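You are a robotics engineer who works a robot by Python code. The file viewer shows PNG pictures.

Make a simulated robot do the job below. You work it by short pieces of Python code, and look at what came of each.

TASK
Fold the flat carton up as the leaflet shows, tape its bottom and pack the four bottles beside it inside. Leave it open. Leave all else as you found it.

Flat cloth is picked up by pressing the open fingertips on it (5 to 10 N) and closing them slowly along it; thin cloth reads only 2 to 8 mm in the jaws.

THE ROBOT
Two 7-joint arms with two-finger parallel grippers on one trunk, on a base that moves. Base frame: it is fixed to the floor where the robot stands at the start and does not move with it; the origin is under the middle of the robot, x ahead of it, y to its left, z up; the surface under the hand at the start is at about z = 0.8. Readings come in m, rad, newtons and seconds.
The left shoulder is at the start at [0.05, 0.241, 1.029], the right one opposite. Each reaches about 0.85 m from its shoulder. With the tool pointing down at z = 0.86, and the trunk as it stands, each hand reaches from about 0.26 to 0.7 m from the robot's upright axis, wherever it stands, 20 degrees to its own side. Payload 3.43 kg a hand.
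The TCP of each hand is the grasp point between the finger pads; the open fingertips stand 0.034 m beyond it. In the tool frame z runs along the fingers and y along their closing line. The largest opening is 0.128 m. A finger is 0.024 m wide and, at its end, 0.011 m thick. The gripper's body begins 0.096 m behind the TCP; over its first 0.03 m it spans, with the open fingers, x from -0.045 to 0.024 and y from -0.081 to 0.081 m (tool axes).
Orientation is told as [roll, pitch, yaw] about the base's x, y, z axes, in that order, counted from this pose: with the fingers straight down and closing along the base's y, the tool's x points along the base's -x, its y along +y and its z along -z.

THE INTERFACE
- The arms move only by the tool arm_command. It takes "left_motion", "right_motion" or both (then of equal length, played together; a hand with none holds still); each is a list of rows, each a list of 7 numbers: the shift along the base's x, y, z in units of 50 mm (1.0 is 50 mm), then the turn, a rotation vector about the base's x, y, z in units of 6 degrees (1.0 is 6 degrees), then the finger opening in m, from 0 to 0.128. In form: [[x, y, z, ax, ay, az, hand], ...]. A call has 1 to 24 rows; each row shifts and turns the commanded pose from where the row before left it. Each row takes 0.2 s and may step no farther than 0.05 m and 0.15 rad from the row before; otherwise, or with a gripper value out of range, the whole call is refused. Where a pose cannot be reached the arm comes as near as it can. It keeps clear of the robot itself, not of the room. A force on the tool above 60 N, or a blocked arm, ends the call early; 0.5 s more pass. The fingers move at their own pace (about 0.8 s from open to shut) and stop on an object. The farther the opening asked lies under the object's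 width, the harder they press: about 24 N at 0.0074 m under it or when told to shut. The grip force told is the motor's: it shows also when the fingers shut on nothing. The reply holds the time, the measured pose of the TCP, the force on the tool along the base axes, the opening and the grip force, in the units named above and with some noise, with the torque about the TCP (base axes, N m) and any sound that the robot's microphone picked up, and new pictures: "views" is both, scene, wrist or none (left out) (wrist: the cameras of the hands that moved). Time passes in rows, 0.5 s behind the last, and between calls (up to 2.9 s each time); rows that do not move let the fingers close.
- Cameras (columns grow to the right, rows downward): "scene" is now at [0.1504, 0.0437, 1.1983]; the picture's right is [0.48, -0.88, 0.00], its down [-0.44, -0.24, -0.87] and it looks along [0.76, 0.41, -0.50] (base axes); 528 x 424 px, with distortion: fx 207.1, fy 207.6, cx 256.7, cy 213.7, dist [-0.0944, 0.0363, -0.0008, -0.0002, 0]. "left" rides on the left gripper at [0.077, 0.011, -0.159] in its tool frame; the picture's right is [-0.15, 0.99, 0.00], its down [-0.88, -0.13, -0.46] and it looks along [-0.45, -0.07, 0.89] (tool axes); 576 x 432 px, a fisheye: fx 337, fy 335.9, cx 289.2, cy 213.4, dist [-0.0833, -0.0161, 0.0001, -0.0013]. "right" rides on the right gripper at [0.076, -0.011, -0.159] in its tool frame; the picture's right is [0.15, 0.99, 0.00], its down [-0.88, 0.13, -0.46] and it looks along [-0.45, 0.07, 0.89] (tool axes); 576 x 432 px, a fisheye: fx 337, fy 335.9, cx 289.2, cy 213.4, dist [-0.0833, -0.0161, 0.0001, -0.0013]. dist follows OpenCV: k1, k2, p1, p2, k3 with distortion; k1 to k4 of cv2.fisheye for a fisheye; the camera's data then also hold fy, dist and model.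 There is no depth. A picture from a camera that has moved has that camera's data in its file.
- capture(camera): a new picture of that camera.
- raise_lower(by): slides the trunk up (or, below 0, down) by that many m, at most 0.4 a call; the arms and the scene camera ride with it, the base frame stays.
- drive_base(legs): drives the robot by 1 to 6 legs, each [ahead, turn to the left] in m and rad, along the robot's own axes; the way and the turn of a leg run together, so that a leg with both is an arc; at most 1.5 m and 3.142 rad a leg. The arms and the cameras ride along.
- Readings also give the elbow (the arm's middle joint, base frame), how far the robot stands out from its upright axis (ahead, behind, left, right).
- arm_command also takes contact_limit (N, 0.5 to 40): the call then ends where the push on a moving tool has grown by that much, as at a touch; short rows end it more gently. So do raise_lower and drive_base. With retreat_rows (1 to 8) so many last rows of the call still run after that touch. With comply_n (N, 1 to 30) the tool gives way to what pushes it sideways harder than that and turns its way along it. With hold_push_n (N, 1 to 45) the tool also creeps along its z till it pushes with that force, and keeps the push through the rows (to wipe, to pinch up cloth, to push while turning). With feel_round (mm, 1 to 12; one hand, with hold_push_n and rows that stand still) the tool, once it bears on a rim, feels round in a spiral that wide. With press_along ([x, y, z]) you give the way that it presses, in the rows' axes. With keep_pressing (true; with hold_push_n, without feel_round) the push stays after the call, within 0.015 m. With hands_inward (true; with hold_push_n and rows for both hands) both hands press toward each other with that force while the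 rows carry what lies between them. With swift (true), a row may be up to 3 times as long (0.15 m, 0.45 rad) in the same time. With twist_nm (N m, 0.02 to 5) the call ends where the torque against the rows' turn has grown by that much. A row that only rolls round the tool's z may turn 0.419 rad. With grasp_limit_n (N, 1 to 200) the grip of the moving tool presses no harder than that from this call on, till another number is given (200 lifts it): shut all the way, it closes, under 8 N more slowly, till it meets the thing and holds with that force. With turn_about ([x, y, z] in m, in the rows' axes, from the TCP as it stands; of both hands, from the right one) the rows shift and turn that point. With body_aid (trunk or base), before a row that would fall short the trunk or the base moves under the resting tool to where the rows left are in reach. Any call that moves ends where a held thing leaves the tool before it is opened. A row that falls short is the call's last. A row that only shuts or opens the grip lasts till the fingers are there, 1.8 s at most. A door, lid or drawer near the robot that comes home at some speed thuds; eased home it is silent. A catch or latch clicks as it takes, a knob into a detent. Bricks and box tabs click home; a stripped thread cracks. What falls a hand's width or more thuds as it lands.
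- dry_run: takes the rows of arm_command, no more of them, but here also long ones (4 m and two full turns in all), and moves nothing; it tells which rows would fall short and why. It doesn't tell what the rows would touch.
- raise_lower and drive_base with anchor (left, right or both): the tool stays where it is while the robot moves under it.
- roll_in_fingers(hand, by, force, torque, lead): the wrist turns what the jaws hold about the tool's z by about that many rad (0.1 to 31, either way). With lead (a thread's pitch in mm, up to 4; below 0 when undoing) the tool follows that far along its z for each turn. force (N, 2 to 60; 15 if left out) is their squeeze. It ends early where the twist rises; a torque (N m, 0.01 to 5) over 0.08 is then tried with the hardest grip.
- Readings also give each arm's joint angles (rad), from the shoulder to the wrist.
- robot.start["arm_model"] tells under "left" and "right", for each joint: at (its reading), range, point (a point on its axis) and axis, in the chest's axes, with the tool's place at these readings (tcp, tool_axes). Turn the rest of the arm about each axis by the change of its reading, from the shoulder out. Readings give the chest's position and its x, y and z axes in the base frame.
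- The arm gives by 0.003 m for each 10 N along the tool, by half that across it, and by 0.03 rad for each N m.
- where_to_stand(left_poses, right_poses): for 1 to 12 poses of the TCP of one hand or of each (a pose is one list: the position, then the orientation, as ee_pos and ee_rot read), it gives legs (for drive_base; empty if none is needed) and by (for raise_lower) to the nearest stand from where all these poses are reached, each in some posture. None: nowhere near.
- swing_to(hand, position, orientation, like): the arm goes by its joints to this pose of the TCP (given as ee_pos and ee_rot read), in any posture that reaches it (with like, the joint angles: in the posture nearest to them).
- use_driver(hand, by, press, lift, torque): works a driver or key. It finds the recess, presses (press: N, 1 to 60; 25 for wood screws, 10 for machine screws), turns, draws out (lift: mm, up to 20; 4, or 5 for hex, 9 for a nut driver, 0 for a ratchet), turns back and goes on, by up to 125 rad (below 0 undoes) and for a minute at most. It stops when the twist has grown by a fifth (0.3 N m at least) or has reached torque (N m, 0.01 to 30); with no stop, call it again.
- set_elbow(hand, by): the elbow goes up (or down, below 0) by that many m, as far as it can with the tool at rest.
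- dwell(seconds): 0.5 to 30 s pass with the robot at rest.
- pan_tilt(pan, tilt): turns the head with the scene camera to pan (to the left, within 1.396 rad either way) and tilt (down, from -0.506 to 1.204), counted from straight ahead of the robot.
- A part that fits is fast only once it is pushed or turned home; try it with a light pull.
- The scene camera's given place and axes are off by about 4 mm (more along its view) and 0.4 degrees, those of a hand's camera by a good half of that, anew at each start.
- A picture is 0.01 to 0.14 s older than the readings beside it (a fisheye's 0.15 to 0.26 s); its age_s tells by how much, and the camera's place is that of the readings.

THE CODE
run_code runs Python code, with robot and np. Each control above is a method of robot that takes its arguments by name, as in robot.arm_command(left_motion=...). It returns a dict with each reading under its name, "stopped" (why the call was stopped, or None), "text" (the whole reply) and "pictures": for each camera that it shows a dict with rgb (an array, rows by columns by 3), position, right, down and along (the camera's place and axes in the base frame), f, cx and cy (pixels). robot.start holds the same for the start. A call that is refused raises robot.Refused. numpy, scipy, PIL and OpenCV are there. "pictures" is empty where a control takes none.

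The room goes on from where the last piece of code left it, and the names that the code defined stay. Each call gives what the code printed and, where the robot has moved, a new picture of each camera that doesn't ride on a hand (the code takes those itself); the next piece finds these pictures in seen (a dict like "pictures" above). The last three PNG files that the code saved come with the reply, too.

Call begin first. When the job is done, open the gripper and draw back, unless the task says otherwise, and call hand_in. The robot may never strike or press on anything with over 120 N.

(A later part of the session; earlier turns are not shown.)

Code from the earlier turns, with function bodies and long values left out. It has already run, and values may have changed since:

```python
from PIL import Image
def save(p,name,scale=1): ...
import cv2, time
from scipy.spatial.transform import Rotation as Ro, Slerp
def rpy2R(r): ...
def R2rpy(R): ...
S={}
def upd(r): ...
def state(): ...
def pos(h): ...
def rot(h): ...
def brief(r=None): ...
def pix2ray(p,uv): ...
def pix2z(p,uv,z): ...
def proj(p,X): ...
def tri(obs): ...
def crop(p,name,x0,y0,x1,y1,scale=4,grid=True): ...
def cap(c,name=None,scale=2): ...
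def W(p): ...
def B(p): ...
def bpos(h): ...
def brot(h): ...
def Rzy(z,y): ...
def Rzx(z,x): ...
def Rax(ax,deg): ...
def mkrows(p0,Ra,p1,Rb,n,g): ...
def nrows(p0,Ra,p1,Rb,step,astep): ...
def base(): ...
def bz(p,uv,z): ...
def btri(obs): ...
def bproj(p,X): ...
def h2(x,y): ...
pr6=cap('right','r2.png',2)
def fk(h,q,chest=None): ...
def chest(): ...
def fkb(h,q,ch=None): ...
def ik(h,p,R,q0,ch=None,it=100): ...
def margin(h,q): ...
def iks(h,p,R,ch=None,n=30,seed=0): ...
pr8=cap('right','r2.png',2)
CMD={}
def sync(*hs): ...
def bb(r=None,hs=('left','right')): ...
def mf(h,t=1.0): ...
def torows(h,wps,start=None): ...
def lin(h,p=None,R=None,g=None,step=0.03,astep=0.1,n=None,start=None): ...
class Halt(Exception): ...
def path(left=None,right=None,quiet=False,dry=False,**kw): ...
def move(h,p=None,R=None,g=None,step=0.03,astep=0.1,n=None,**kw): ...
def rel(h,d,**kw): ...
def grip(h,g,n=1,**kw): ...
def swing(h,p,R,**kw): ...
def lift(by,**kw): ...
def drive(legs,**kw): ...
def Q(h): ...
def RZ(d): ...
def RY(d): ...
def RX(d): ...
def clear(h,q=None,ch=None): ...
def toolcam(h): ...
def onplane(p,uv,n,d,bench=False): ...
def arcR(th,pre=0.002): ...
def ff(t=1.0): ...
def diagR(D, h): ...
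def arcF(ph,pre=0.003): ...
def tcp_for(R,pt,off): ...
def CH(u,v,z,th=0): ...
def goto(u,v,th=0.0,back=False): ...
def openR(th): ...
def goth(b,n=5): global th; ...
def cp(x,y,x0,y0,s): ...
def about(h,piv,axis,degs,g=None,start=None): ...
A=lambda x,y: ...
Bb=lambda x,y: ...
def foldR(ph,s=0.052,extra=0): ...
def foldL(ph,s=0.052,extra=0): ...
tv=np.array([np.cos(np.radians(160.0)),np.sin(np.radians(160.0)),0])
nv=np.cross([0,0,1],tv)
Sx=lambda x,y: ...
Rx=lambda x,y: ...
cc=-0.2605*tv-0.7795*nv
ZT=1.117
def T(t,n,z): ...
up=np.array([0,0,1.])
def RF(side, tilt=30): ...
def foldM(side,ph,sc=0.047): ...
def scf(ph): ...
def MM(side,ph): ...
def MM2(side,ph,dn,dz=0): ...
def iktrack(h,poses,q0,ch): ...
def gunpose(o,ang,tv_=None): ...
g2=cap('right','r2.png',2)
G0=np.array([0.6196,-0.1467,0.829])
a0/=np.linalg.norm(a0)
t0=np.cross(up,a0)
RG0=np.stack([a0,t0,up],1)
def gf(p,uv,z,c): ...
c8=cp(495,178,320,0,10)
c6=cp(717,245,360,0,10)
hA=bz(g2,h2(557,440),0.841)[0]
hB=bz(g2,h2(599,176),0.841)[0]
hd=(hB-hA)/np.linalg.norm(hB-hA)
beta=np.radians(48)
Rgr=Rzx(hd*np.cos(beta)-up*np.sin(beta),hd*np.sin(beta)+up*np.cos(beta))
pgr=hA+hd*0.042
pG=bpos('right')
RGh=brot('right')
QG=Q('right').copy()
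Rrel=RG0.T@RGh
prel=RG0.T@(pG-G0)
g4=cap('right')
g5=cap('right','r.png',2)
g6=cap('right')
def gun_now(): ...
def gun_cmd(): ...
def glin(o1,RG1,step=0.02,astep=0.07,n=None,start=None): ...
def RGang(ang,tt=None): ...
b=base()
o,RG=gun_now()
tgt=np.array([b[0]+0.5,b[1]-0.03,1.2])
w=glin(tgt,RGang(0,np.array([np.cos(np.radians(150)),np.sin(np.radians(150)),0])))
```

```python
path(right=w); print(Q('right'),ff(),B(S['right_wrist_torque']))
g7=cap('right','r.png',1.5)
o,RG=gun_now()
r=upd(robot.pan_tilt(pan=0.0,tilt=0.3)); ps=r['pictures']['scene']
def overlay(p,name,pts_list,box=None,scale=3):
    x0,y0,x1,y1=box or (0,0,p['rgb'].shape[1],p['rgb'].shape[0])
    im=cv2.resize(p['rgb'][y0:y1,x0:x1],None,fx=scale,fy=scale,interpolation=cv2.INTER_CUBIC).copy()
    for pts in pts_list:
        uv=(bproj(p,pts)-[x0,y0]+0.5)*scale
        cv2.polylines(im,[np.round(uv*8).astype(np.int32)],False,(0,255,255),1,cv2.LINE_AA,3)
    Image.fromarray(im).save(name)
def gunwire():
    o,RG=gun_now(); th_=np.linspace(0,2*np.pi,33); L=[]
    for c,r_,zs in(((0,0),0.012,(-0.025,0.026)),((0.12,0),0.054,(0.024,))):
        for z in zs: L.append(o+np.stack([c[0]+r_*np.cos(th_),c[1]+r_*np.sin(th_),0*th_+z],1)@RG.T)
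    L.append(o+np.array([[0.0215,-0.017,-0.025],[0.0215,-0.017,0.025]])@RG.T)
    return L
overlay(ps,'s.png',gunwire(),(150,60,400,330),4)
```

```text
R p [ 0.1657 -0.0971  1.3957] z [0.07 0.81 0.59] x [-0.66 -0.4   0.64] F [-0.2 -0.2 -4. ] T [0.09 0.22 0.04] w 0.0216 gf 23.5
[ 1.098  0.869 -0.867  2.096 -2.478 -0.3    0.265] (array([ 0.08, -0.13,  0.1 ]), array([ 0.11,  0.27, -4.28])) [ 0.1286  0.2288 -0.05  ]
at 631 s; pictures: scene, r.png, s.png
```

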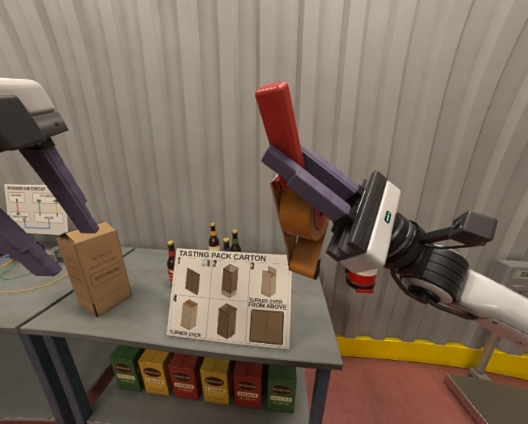

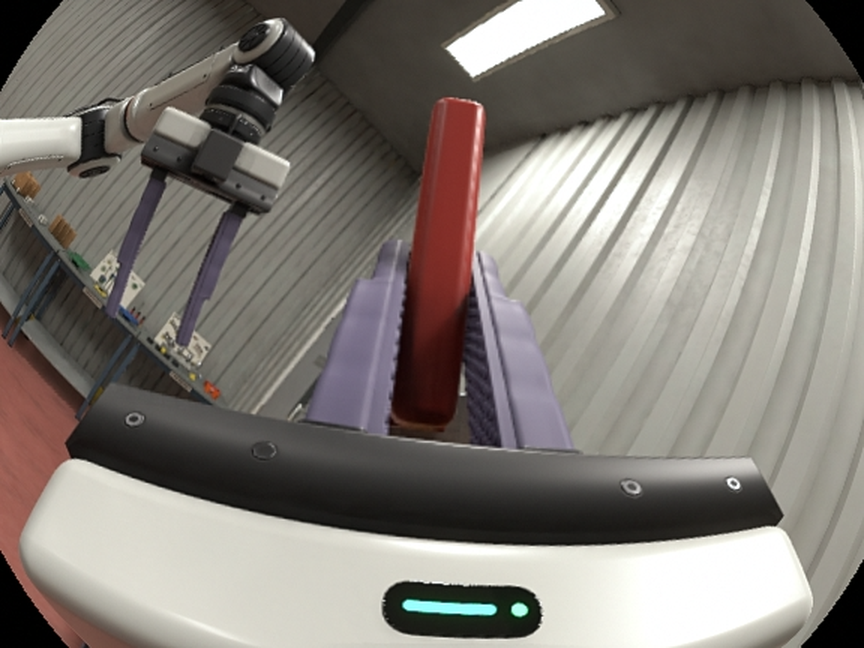

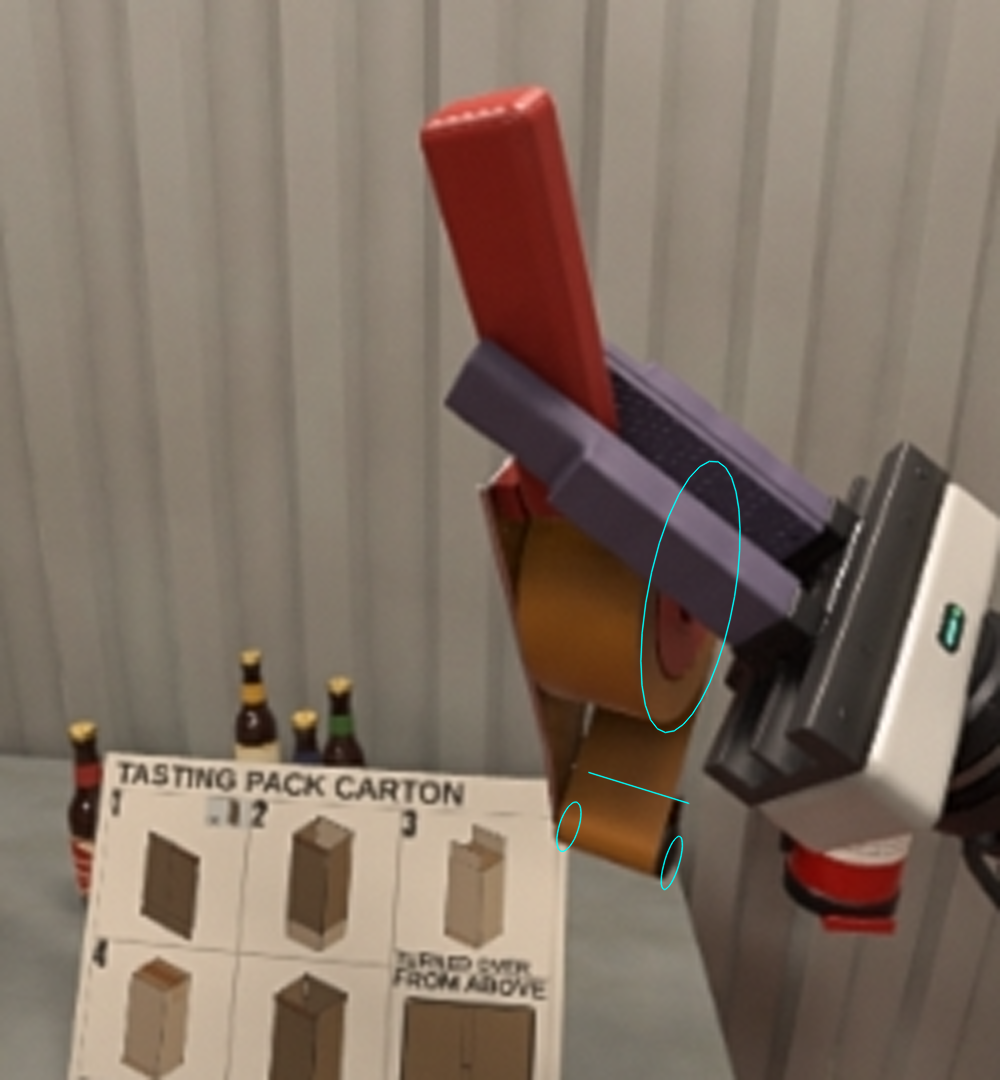

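```python
o,RG=gun_now(); print(o)
def lookpose(target,zdir,xdir,off=(0.03,0,0.12)):
    R=Rzx(zdir,xdir); return np.array(target)-R@np.array(off),R
p,R=lookpose(o+[0,0,0.01],[0.25,-0.9,-0.35],[0,0,1])
r=move('left',p,R,g=0.1,dry=True)
if 'every row' in r['text']:
    move('left',p,R,g=0.1); c1=cap('left'); overlay(c1,'a.png',gunwire(),(150,0,430,260),4); print(Q('left')); GW1=(gun_now(),c1)
```

```text
[ 0.2332 -0.1284  1.2014]
left hand would fall short: row 13, 14 (row 13: joint 7 at its end (1 is at the shoulder); short by 0.016 m and 0.192 rad; another posture of the arm reaches the last pose; with body_aid the robot looks for a place from which the rows are in reach)
at 631 s; pictures: scene
```

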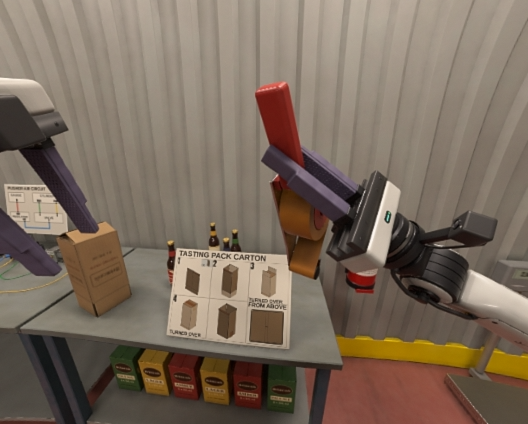

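```python
def RLH(pitch=2.5): 
    r=np.radians(pitch); return Rzx(nv*np.cos(r)-up*np.sin(r),up)
keys=[(T(-0.095,0,-0.05),-35),(T(-0.085,0,0.0),-25),(T(-0.06,0,0.013),5),(T(0.07,0,0.013),25),(T(0.085,0,0),35),(T(0.085,0,-0.05),40),(T(0.085,0,-0.05),0)]
for ch in(CH(-0.03,0.66,1.22),CH(0.0,0.66,1.22),CH(0.0,0.6,1.22),CH(-0.02,0.62,1.22,8)):
    print(ch[0]); poses=[gunpose(o_,a_) for o_,a_ in keys]
    q,e=ik('right',*poses[2],Q('right'),ch)
    tr_=iktrack('right',poses[2::-1],q,ch)[::-1]+iktrack('right',poses[3:],q,ch)
    print('  R',[(float(round(margin('right',qq).min(),2)),int(margin('right',qq).argmin())+1,float(round(qq[5],1))) if e<1e-3 else 'X' for qq,e in tr_])
    for m,q in iks('left',T(0.03,-0.02,0.012),RLH(),ch,n=25)[:3]: print('  L',round(m,2),q.round(2))
print(Q('left'))
```

```text
[-0.03  0.66  1.22]
  R [(0.63, 5, -1.1), (0.57, 5, -1.0), (0.29, 5, -1.0), (0.25, 5, -0.7), (0.29, 5, -0.7), (0.3, 5, -0.8), (0.57, 4, -0.9)]
  L 0.61 [ 1.41  0.47 -1.54  0.99 -0.12  1.4  -1.68]
  L 0.54 [ 1.2   0.42 -1.06  0.98 -0.53  1.47 -1.48]
  L 0.51 [ 1.15  0.39 -0.95  0.98 -0.63  1.49 -1.44]
[0.   0.66 1.22]
  R [(0.64, 5, -1.0), (0.58, 5, -0.9), (0.29, 5, -1.0), (0.26, 5, -0.6), (0.29, 5, -0.6), (0.3, 5, -0.7), (0.46, 4, -0.9)]
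  L 0.72 [ 1.4   0.57 -1.54  1.2  -0.12  1.29 -1.67]
  L 0.64 [ 1.14  0.51 -1.05  1.2  -0.53  1.37 -1.44]
  L 0.6 [ 1.08  0.48 -0.93  1.19 -0.63  1.4  -1.39]
[0.   0.6  1.22]
  R [(0.67, 5, -0.9), (0.6, 5, -0.9), (0.32, 5, -0.9), (0.3, 5, -0.5), (0.35, 5, -0.5), (0.37, 5, -0.6), (0.53, 4, -0.8)]
  L 0.59 [ 1.38  0.68 -1.5   1.18 -0.14  1.41 -1.67]
  L 0.49 [ 1.07  0.58 -0.91  1.18 -0.58  1.51 -1.41]
  L 0.48 [ 1.05  0.56 -0.85  1.18 -0.62  1.53 -1.39]
[-0.02  0.62  1.22]
  R [(0.66, 5, -0.9), (0.59, 5, -0.9), (0.3, 5, -0.9), (0.28, 5, -0.5), (0.31, 4, -0.5), (0.33, 5, -0.6), (0.44, 4, -0.8)]
  L 0.44 [ 1.42  0.29 -1.55  0.77 -0.13  1.57 -1.69]
  L 0.39 [ 1.28  0.26 -1.16  0.77 -0.47  1.61 -1.55]
  L 0.35 [ 1.22  0.22 -0.95  0.76 -0.66  1.66 -1.49]
[ 2.468  0.887 -1.539  1.81   2.04  -1.906 -0.586]
at 631 s; pictures: none, as the robot has not moved
```

```python
drive([[-0.1,0]])
b=base(); Rb=RZ(np.degrees(b[2])); b3=np.array([b[0],b[1],0])
o,RG=gun_cmd()
path(right=glin(b3+Rb@[0.55,-0.2,1.2],RG))
pL=b3+Rb@[0.5,0.25,1.25]
q,e=ik('left',pL,Rb@RLH(15),[1.4,0.57,-1.54,1.2,-0.12,1.29,-1.67],chest()); print(q,e)
swing('left',pL,Rb@RLH(15),like=[float(x) for x in q]); print(Q('left'))
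path(right=glin(b3+Rb@[0.5,0.02,1.17],RGang(0,Rb@tv)))
o,RG=gun_now()
p,R=lookpose(o+[0,0,0.01],Rb@(nv*0.95-up*0.2),[0,0,1])
move('left',p,R,g=0.1); c1=cap('left'); overlay(c1,'a.png',gunwire(),(150,0,430,260),4); GW1=(gun_now(),c1)
```

```text
base [-0.3631 -0.1176  0.1253] None
R p [ 0.139  -0.2169  1.3932] z [0.07 0.81 0.59] x [-0.66 -0.4   0.64] F [-0.4 -0.3 -3.2] T [ 0.11  0.21 -0.01] w 0.0216 gf 23.9
[ 1.7333  0.783  -1.5506  0.7902 -0.2273  1.941  -1.4796] 0.00011876410901673932
L p [0.1008 0.1927 1.2495] z [-0.21 -0.94 -0.25] x [-0.06 -0.25  0.97] F [-0.4 -0.1  0.1] T [ 0.    0.02 -0.02] w 0.0599 gf 0.2
[ 1.695  0.791 -1.48   0.808 -0.267  1.932 -1.464]
R p [ 0.0547 -0.0254  1.3638] z [-0.17  0.8   0.58] x [-0.52 -0.57  0.64] F [-0.2 -0.2 -5.2] T [ 0.04  0.23 -0.01] w 0.0216 gf 23.4
L p [0.1573 0.0837 1.1741] z [-0.22 -0.95 -0.21] x [-0.05 -0.2   0.98] F [-0.5  0.2  0.1] T [0.03 0.02 0.01] w 0.1 gf 0.1
at 646 s; pictures: scene, a.png
```

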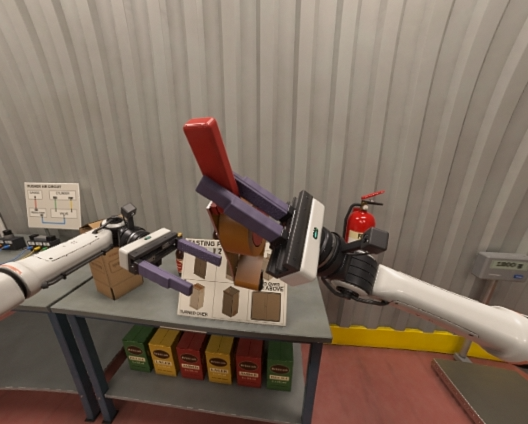

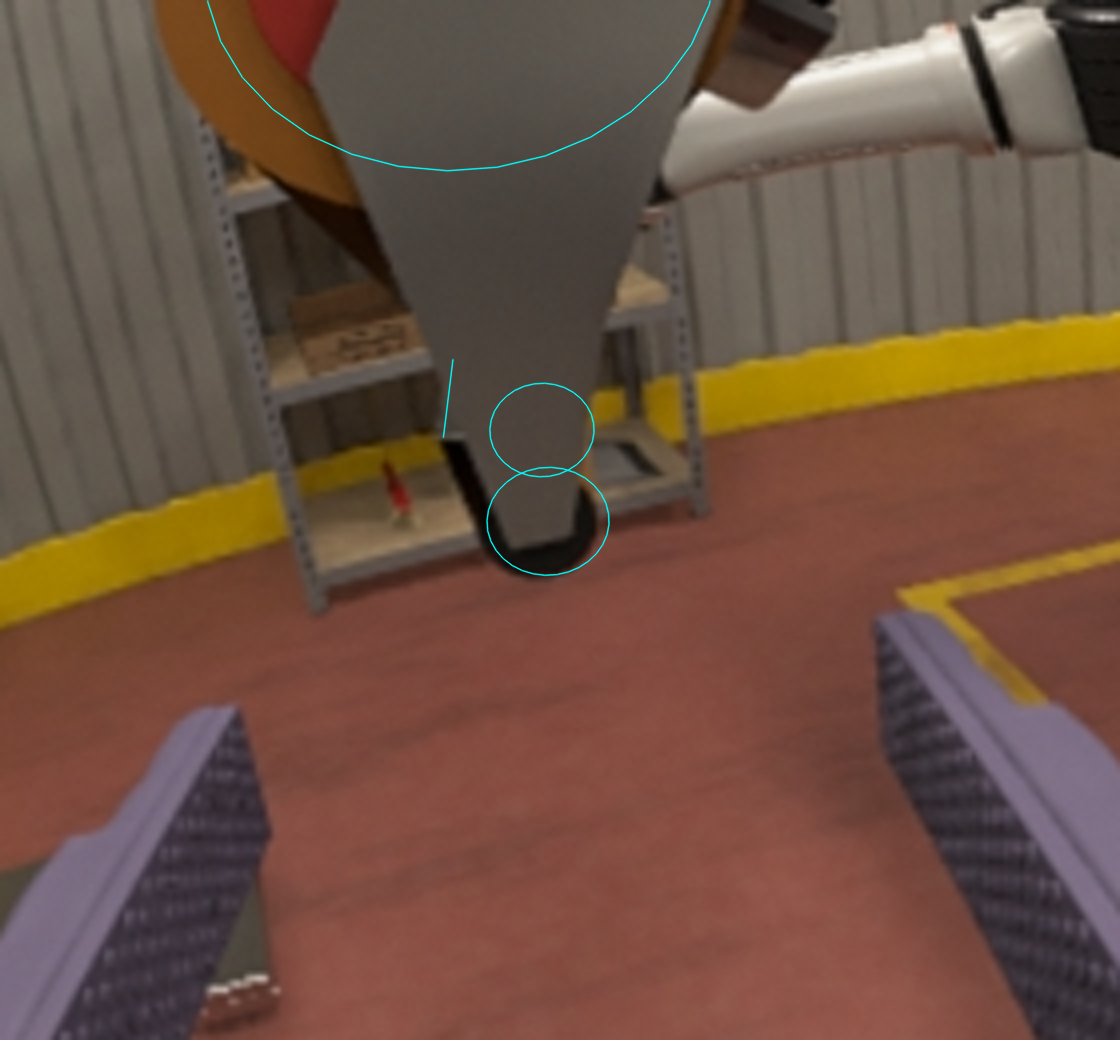

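```python
o,RG=gun_cmd()
t80=Rb@np.array([np.cos(np.radians(85)),np.sin(np.radians(85)),0])
w=glin(o+Rb@[0.03,0,0],RGang(0,t80))
r=path(right=w,dry=True)
if 'every row' in r['text']:
    path(right=w); c2=cap('left'); overlay(c2,'a.png',gunwire(),(150,0,430,260),4); GW2=(gun_now(),c2)
    ps=cap('scene'); overlay(ps,'s.png',gunwire(),(120,100,370,370),4)
```

```text
every row is in reach
R p [0.1501 0.0428 1.3662] z [0.73 0.37 0.58] x [-0.69  0.35  0.64] F [-0.8 -0.3 -4.4] T [ 0.24  0.04 -0.01] w 0.0216 gf 24.0
at 651 s; pictures: scene, a.png, s.png
```

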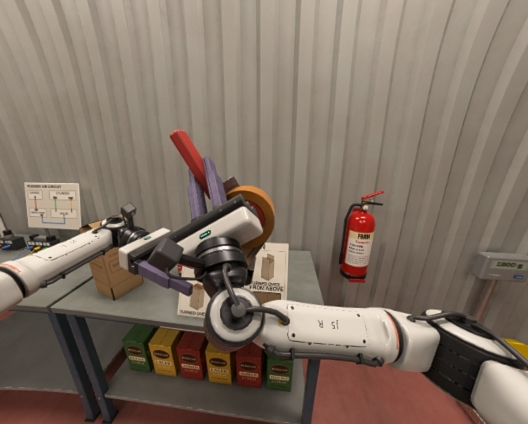

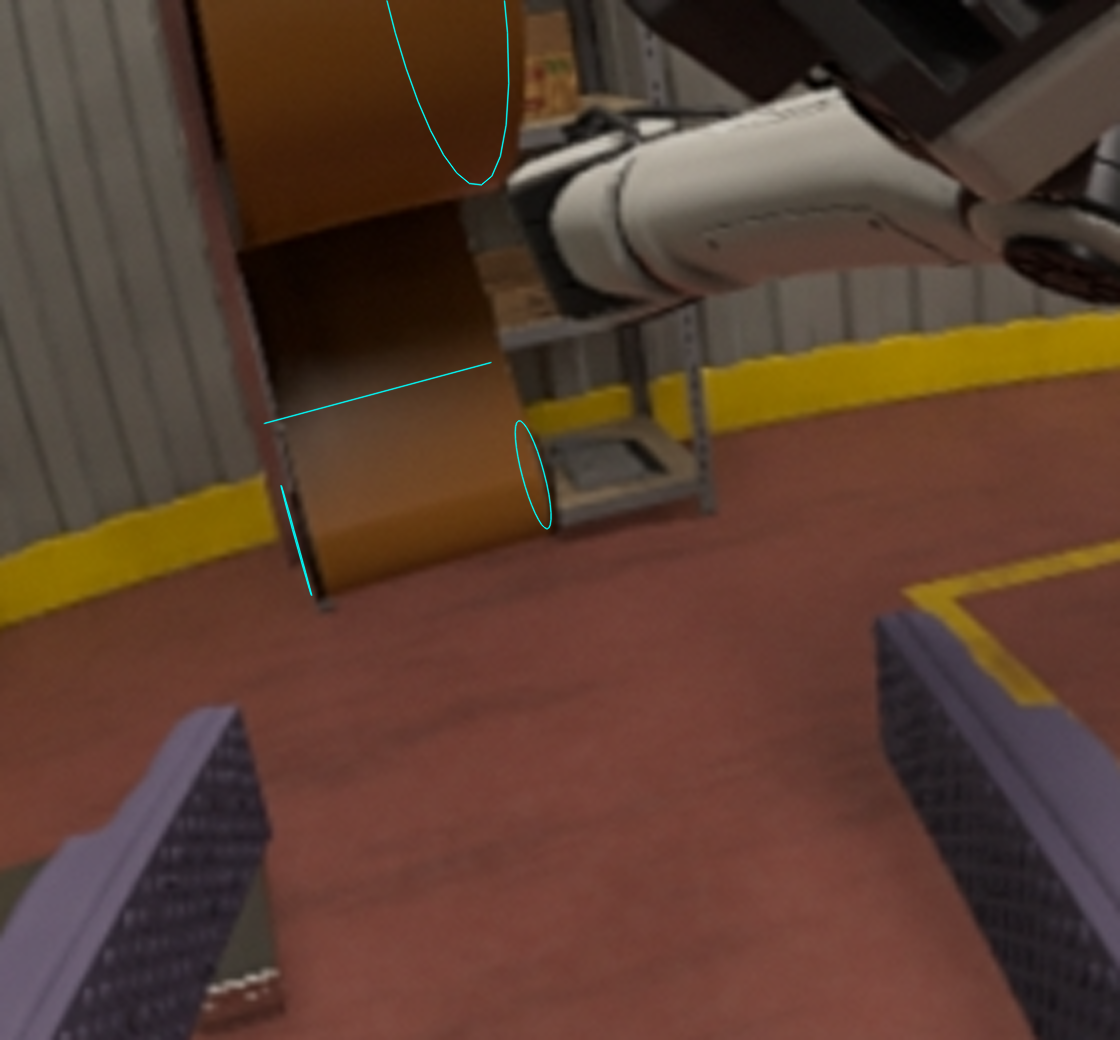

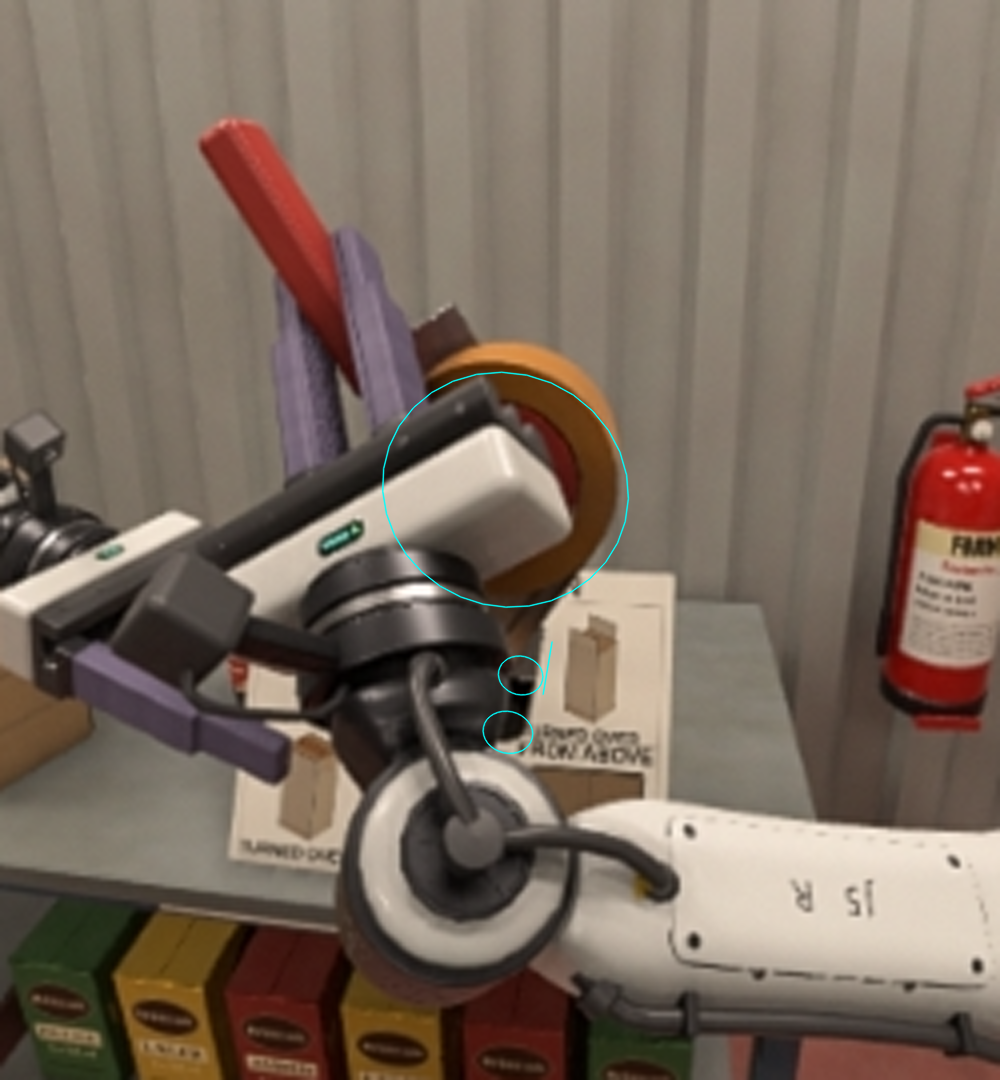

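```python
prel=prel-np.array([-0.001,-0.0015,0.0025])
move('left',b3+Rb@[0.52,0.26,1.23],Rb@RLH(10),g=0.0,quiet=True)
path(right=glin(b3+Rb@[0.52,-0.02,1.22],RGang(0,Rb@tv)))
goto(-0.3,0.63)
b=base(); 
drive([[0,-b[2]+np.arctan2(0.63-b[1],0.0-b[0])],[0.0-b[0],0]])
bb(); print(gun_now()[0])
r=upd(robot.pan_tilt(pan=0.0,tilt=0.5)); ps=r['pictures']['scene']; save(ps,'s.png',2)
pl=cap('left','l.png',2)
```

```text
L p [0.1236 0.1973 1.2261] z [-0.22 -0.96 -0.18] x [-0.04 -0.17  0.98] F [-0.3 -0.1 -0.1] T [0.03 0.01 0.  ] w 0.0 gf 18.8
  > left hand out of reach, approached as far as the arm can: row 5 (row 5: joint 6 at its end (1 is at the shoulder); short by 0.011 m and 0.0 rad)
Traceback (most recent call last):
  File "code95", line 3, in <module>
    move('left',b3+Rb@[0.52,0.26,1.23],Rb@RLH(10),g=0.0,quiet=True)
    ~~~~^^^^^^^^^^^^^^^^^^^^^^^^^^^^^^^^^^^^^^^^^^^^^^^^^^^^^^^^^^^
  File "code20", line 51, in move
    return path(**{h:lin(h,p,R,g,step,astep,n)},**kw)
  File "code20", line 47, in path
    if short: raise Halt('out of reach')
              ^^^^^^^^^^^^^^^^^^^^^^^^^^
Halt: out of reach
at 653 s; pictures: scene
```

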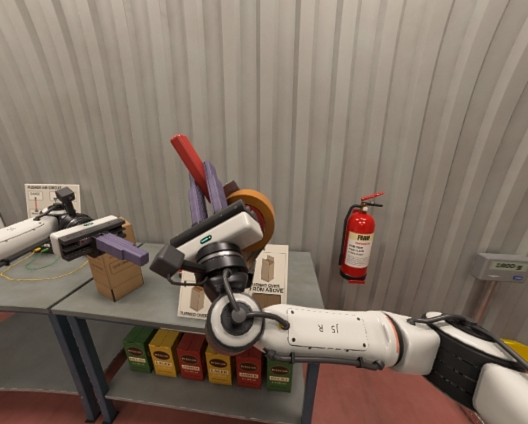

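```python
sync(); move('left',b3+Rb@[0.49,0.2,1.23],Rb@RLH(8),g=0.0,quiet=True)
path(right=glin(b3+Rb@[0.52,-0.04,1.22],RGang(0,Rb@tv)))
goto(-0.3,0.63)
b=base(); 
drive([[0,-b[2]+np.arctan2(0.63-b[1],0.0-b[0])],[0.0-b[0],0]])
bb(); print(gun_now()[0])
r=upd(robot.pan_tilt(pan=0.0,tilt=0.5)); ps=r['pictures']['scene']; save(ps,'s.png',2)
pl=cap('left','l.png',2)
```

```text
R p [ 0.084  -0.0782  1.4141] z [-0.16  0.79  0.59] x [-0.51 -0.58  0.63] F [-0.6 -0.5 -4. ] T [ 0.04  0.24 -0.02] w 0.0216 gf 23.9
base [-0.278   0.6253 -0.0237] None
base [0.0061 0.6283 0.0163] None
L p [0.4911 0.8318 1.229 ] z [-0.32 -0.94 -0.14] x [-0.05 -0.13  0.99] F [0.1 0.3 0. ] T [0.01 0.01 0.01] w 0.0 gf 18.4
R p [0.4547 0.6162 1.4135] z [-0.08  0.81  0.59] x [-0.57 -0.52  0.64] F [ 0.7  0.2 -3.8] T [0.05 0.21 0.02] w 0.0216 gf 24.2
[0.5275 0.5953 1.2184]
at 675 s; pictures: scene, s.png, l.png
```

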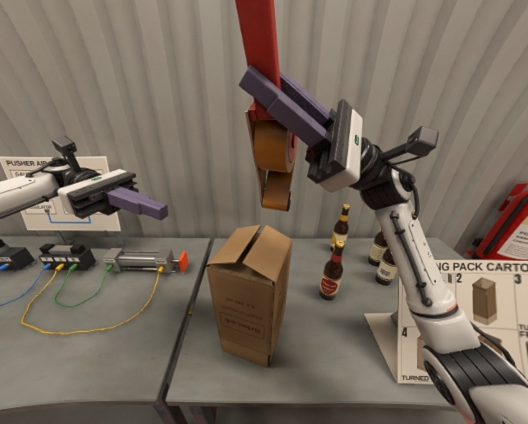

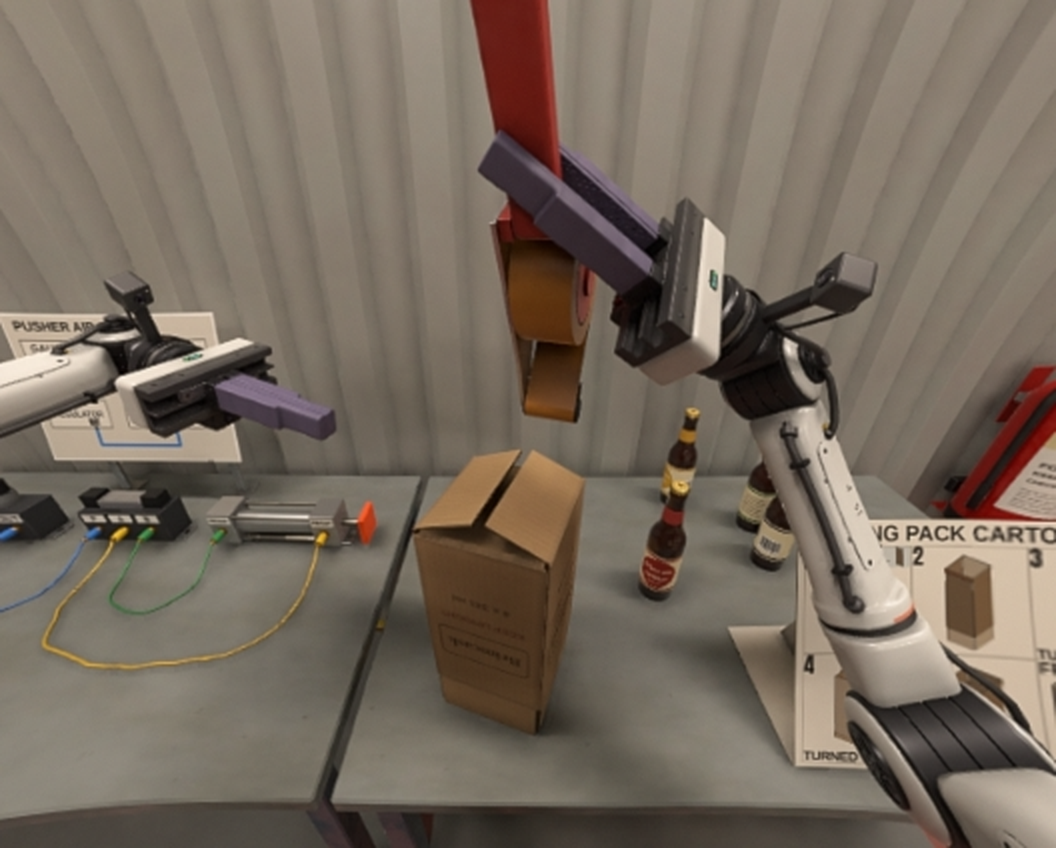

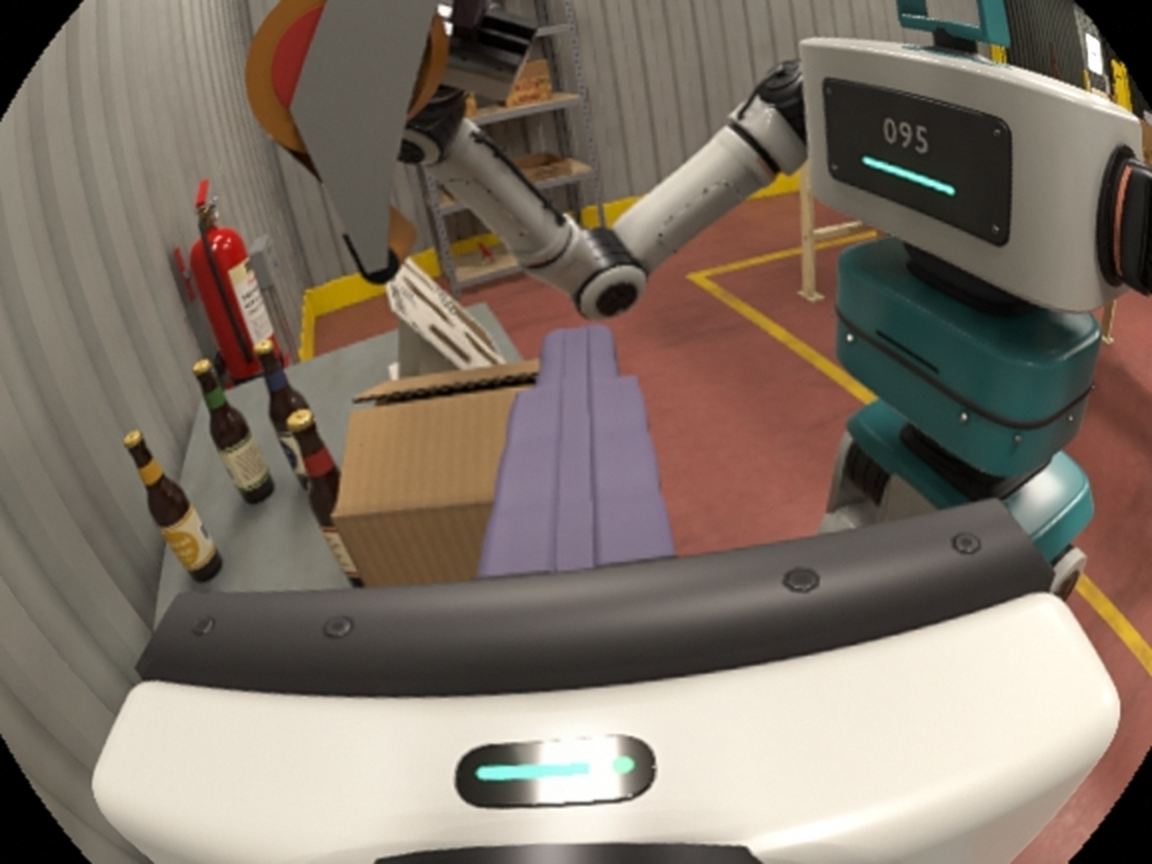

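```python
print(Q('right'),B(S['right_elbow']),clear('right'))
r=upd(robot.set_elbow(hand='right',by=0.2)); sync(); print(Q('right'),B(S['right_elbow']),clear('right'))
for k,uv in dict(nL=(415,529),nR=(547,567),fR=(585,480)).items():
    p=bz(ps,h2(*uv),1.115)[0]; print(k,p,round((p-cc)@tv,4),round((p-cc)@nv,4))
p=bz(pl,h2(333,516),1.115)[0]; print('fL',p,round((p-cc)@tv,4),round((p-cc)@nv,4))
path(right=glin(T(-0.12,0,0.08),RGang(-20)))
print(Q('right'),B(S['right_elbow']),clear('right'))
move('left',T(0.03,-0.06,0.09),RLH(6),g=0.03)
pl=cap('left','l.png',2); ps=cap('scene','s.png',2)
```

```text
[ 0.887  0.255 -0.332  1.766 -0.808  0.77  -1.536] [0.3042 0.3205 1.0492] {'leaf': 0.127, 'red': 0.246, 'blue': 0.362, 'green': 0.454, 'yellow': 0.465, 'tab': 0.187}
[ 1.642  0.787 -1.506  1.768  0.874  0.805 -2.791] [0.2947 0.1893 1.2401] {'leaf': 0.189, 'red': 0.258, 'blue': 0.379, 'green': 0.46, 'yellow': 0.466, 'tab': 0.383}
nL [0.4742 0.7343 1.115 ] 0.066 -0.0727
nR [0.428  0.6068 1.115 ] 0.0659 0.063
fR [0.5594 0.5559 1.115 ] -0.075 0.0658
fL [0.5959 0.6868 1.115 ] -0.0646 -0.0697
R p [0.6207 0.5995 1.4052] z [0.14 0.73 0.67] x [-0.36 -0.59  0.72] F [-0.4  1.  -3.4] T [ 0.04  0.18 -0.02] w 0.0216 gf 24.2
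[ 1.614  0.52  -1.574  1.171  0.946  0.953 -2.445] [0.3411 0.2554 1.2394] {'leaf': 0.147, 'red': 0.183, 'blue': 0.316, 'green': 0.374, 'yellow': 0.359, 'tab': 0.378}
L p [0.5059 0.7125 1.2057] z [-0.34 -0.94 -0.1 ] x [-0.04 -0.1   0.99] F [-0.2 -0.7 -0.7] T [ 0.02  0.01 -0.03] w 0.03 gf 0.0
at 680 s; pictures: scene, l.png, s.png
```

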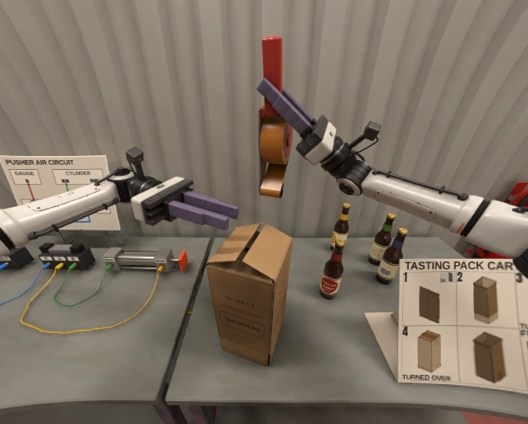

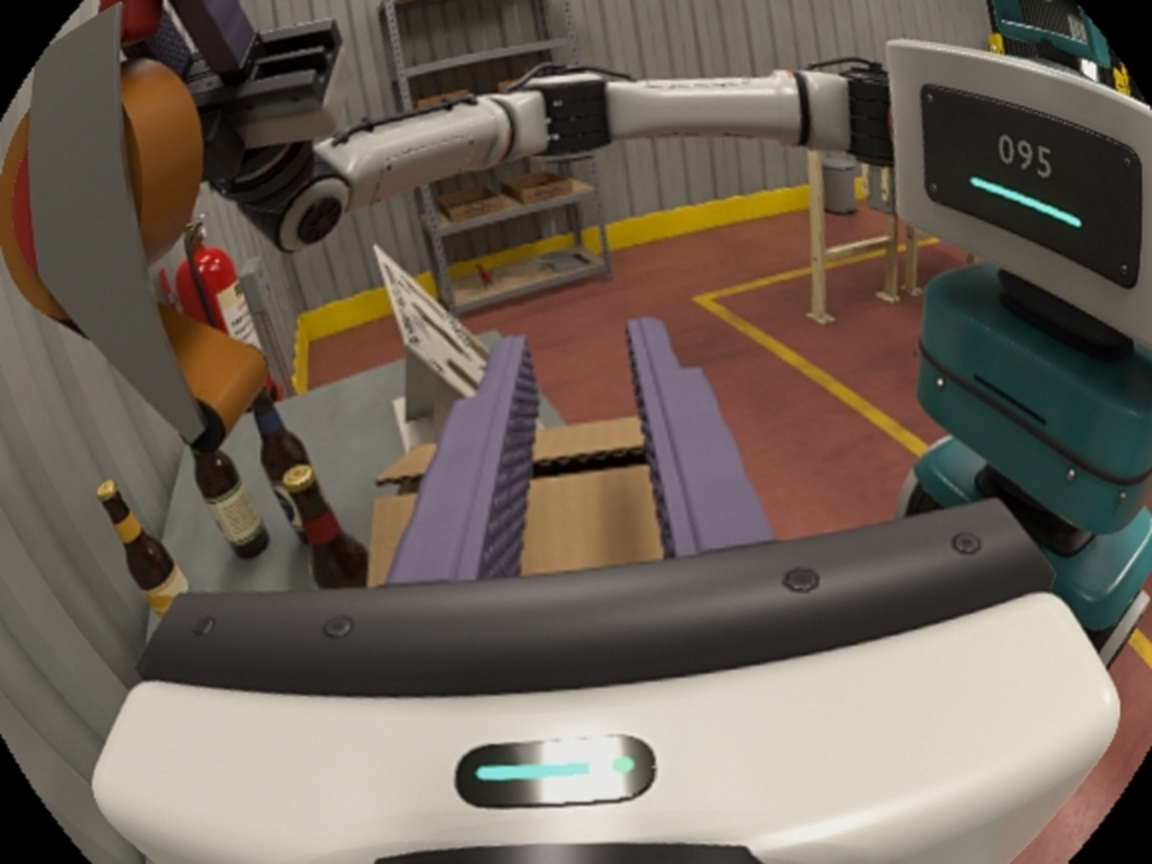

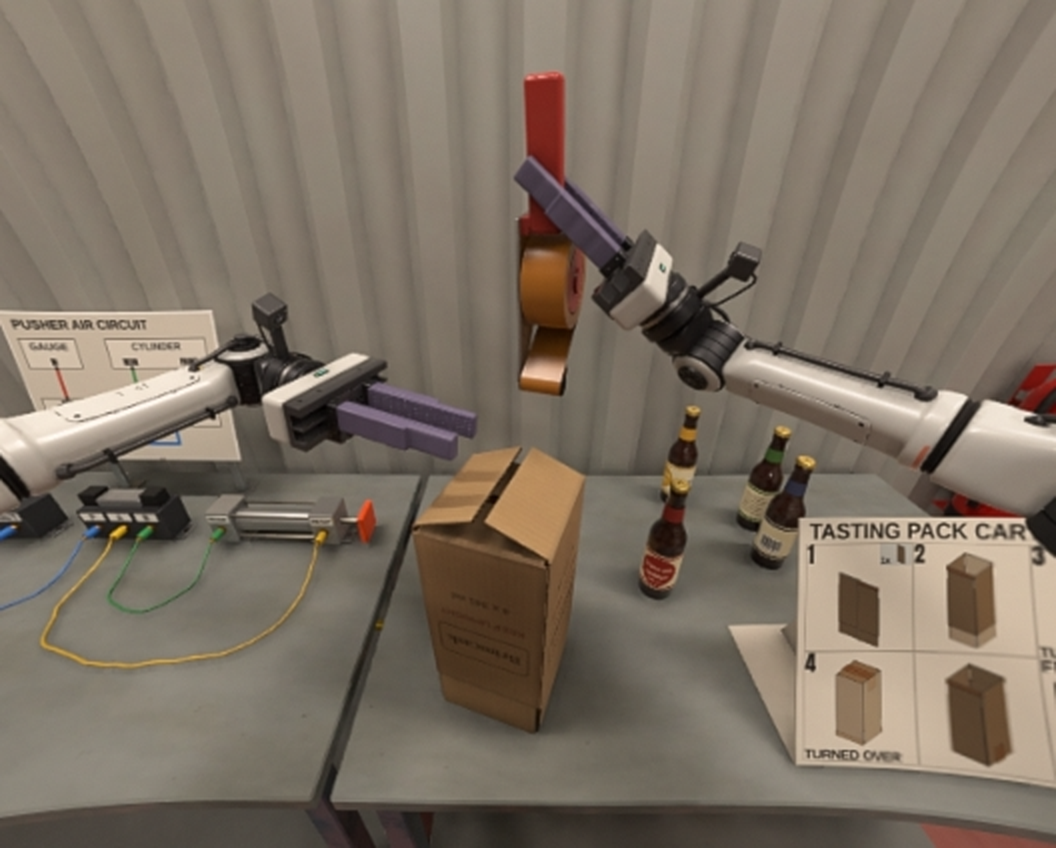

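```python
move('left',T(0.038,-0.019,0.045),RLH(2.5),g=0.012,step=0.01)
move('left',T(0.038,-0.019,0.02),step=0.003); print(ff())
r=grip('left',0.012,n=12,hold_push_n=11,press_along=[0,0,-1],keep_pressing=True); print(ff())
pl=cap('left','l.png',2); ps=cap('scene'); crop(ps,'s.png',170,170,350,380,5)
def gseq(keys,step=0.02,astep=0.1):
    w=[];st=gun_cmd()
    for o_,a_ in keys:
        w+=glin(o_,RGang(a_),step,astep,start=st); st=(o_,RGang(a_))
    return w
keys=[(T(-0.11,0,-0.05),-35),(T(-0.085,0,0.0),-25),(T(-0.06,0,0.013),0),(T(0.07,0,0.013),25),(T(0.085,0,0),35),(T(0.085,0,-0.05),40),(T(0.085,0,-0.05),0)]
path(right=gseq(keys[:3]),dry=True)
```

```text
L p [0.481  0.6733 1.1628] z [-0.34 -0.94 -0.04] x [-0.01 -0.04  1.  ] F [ 0.3 -0.8  0.5] T [-0.   -0.02  0.  ] w 0.0123 gf 0.0
L p [0.4816 0.6752 1.1387] z [-0.34 -0.94 -0.04] x [-0.01 -0.04  1.  ] F [ 0.5 -1.   2.4] T [-0.05  0.01  0.06] w 0.0123 gf 0.0
(array([ 0.25, -0.12,  2.82]), array([ 0.24, -0.38, -4.24]))
L p [0.4808 0.6731 1.1301] z [-0.34 -0.94 -0.03] x [-0.01 -0.02  1.  ] F [ 0.7  1.1 11.3] T [-0.25  0.15  0.01] w 0.0123 gf 0.0
  > left_still pressing with: 11
(array([-0.09,  0.87, 11.35]), array([-0.02,  0.31, -4.27]))
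every row is in reach
at 690 s; pictures: scene, l.png, s.png
```

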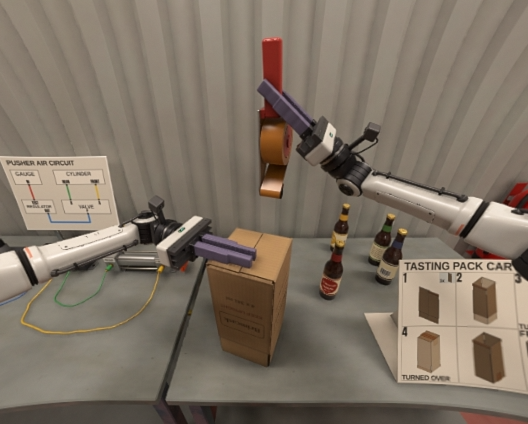

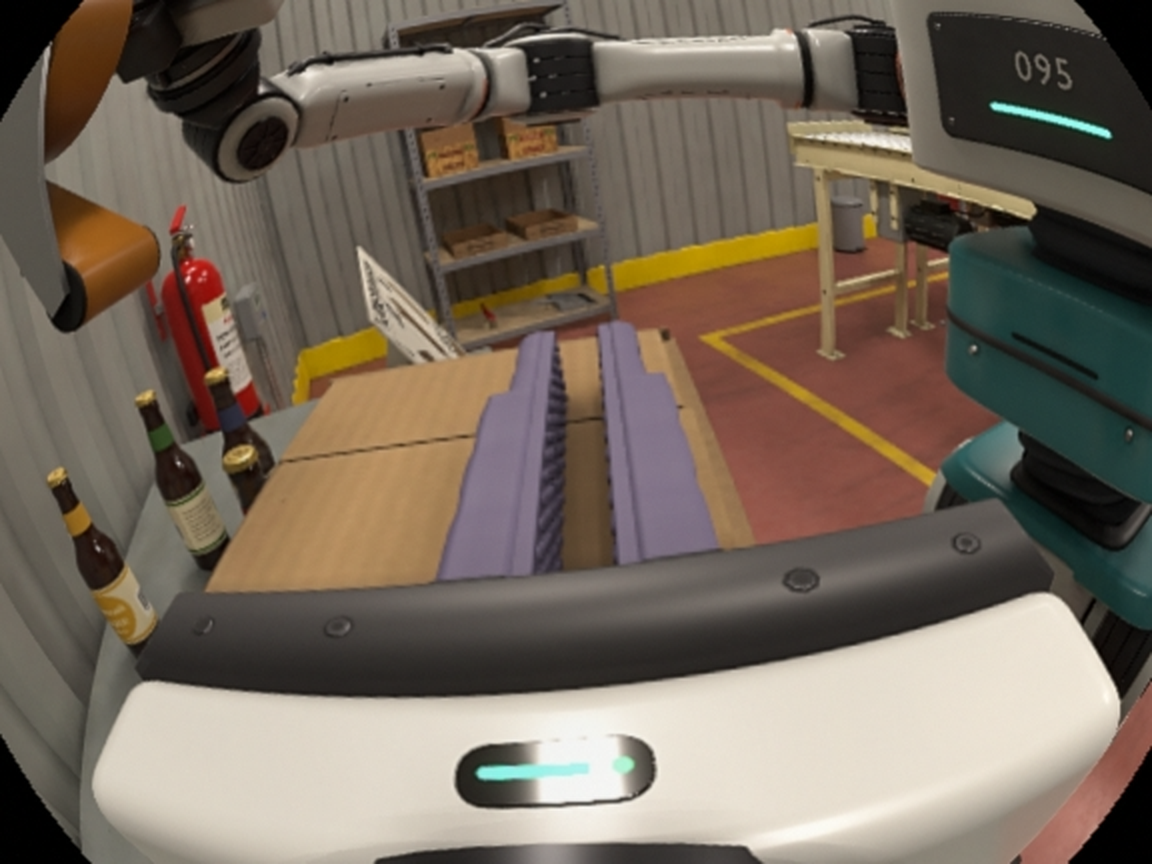

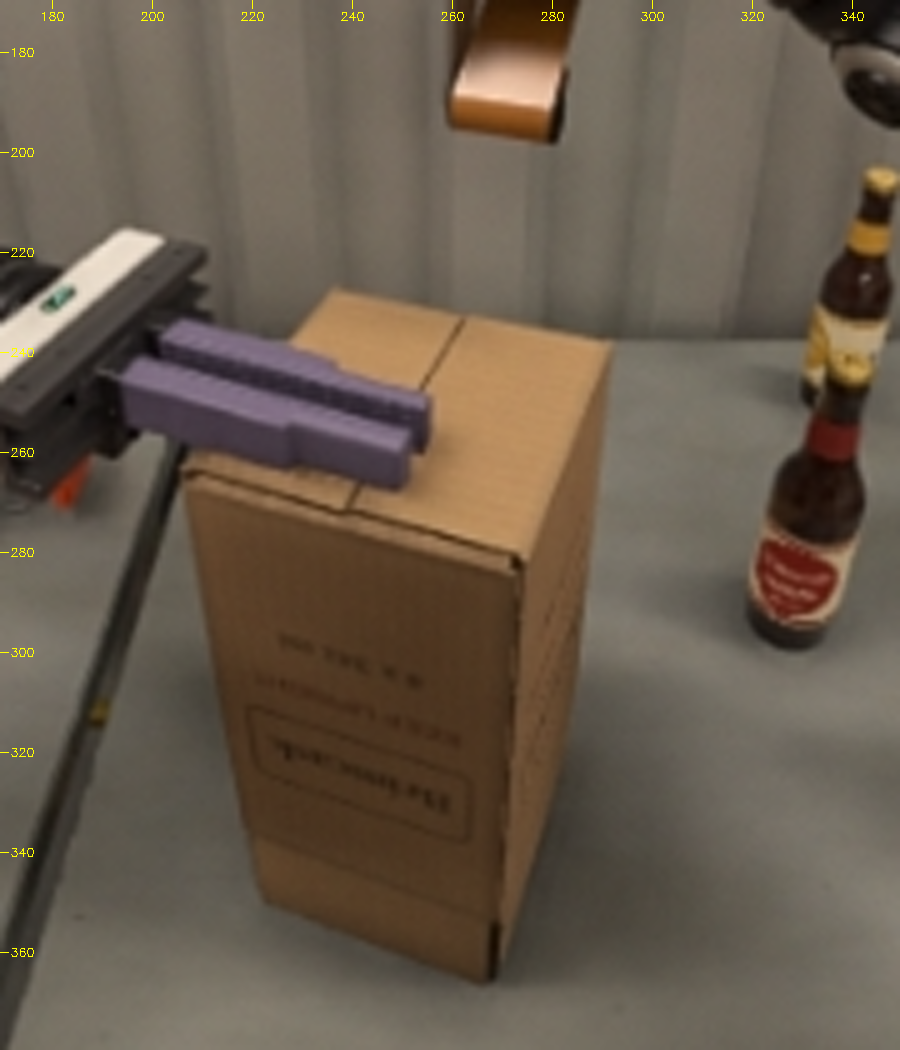

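```python
def tn(p): return np.array([(p-cc)@tv,(p-cc)@nv,p[2]-ZT]).round(4)
for k,uv in dict(sfar=(280,463),snear=(682,407),fR=(333,378),nR=(668,329),fL=(210,590)).items(): print(k,tn(bz(pl,h2(*uv),1.1165)[0]))
for k,uv in dict(sfar=(465,316),snear=(346,512),fR=(612,343),nR=(522,560),fL=(337,290),nL=(185,468)).items(): print('s',k,tn(bz(ps,cp(*uv,170,170,5),1.1165)[0]))
print(tn(btri([(pl,h2(280,463)),(ps,cp(465,316,170,170,5))])[0]),tn(btri([(pl,h2(682,407)),(ps,cp(346,512,170,170,5))])[0]))
ch=chest(); q=Q('right')
poses=[gunpose(o_,a_) for o_,a_ in keys]
for (p,R) in poses:
    q,e=ik('right',p,R,q,ch); print(q.round(2),round(e,4),clear('right',q,ch)['leaf'],clear('right',q,ch)['red'])
```

```text
sfar [-0.0625 -0.0011 -0.0005]
snear [ 0.0691  0.0001 -0.0005]
fR [-0.066   0.0683 -0.0005]
nR [ 0.0731  0.0655 -0.0005]
fL [-0.0596 -0.0662 -0.0005]
s sfar [-0.0732 -0.0067 -0.0005]
s snear [ 0.0658 -0.0043 -0.0005]
s fR [-0.0762  0.0645 -0.0005]
s nR [ 0.0651  0.0637 -0.0005]
s fL [-0.0722 -0.0742 -0.0005]
s nL [ 0.0672 -0.0735 -0.0005]
[-0.0625 -0.0037  0.0034] [ 0.0684 -0.0034  0.0017]
[ 1.37  0.49 -1.58  1.1   1.02  1.02 -2.43] 0.0 0.059 0.061
[ 1.44  0.58 -1.54  1.34  1.    0.93 -2.6 ] 0.0002 0.096 0.126
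[ 1.5   0.65 -1.57  1.58  0.8   0.94 -2.88] 0.0 0.126 0.172
[ 1.15  0.65 -1.25  2.13  0.2   0.46 -2.98] 0.0 0.169 0.291
[ 1.13  0.64 -1.31  2.19 -0.01  0.43 -3.  ] 0.0 0.166 0.301
[ 0.97  0.64 -1.32  2.15 -0.26  0.5  -3.  ] 0.0 0.164 0.293
[ 0.79  0.57 -1.03  2.06  0.21  0.49 -2.81] 0.0001 0.16 0.262
at 690 s; pictures: none, as the robot has not moved
```

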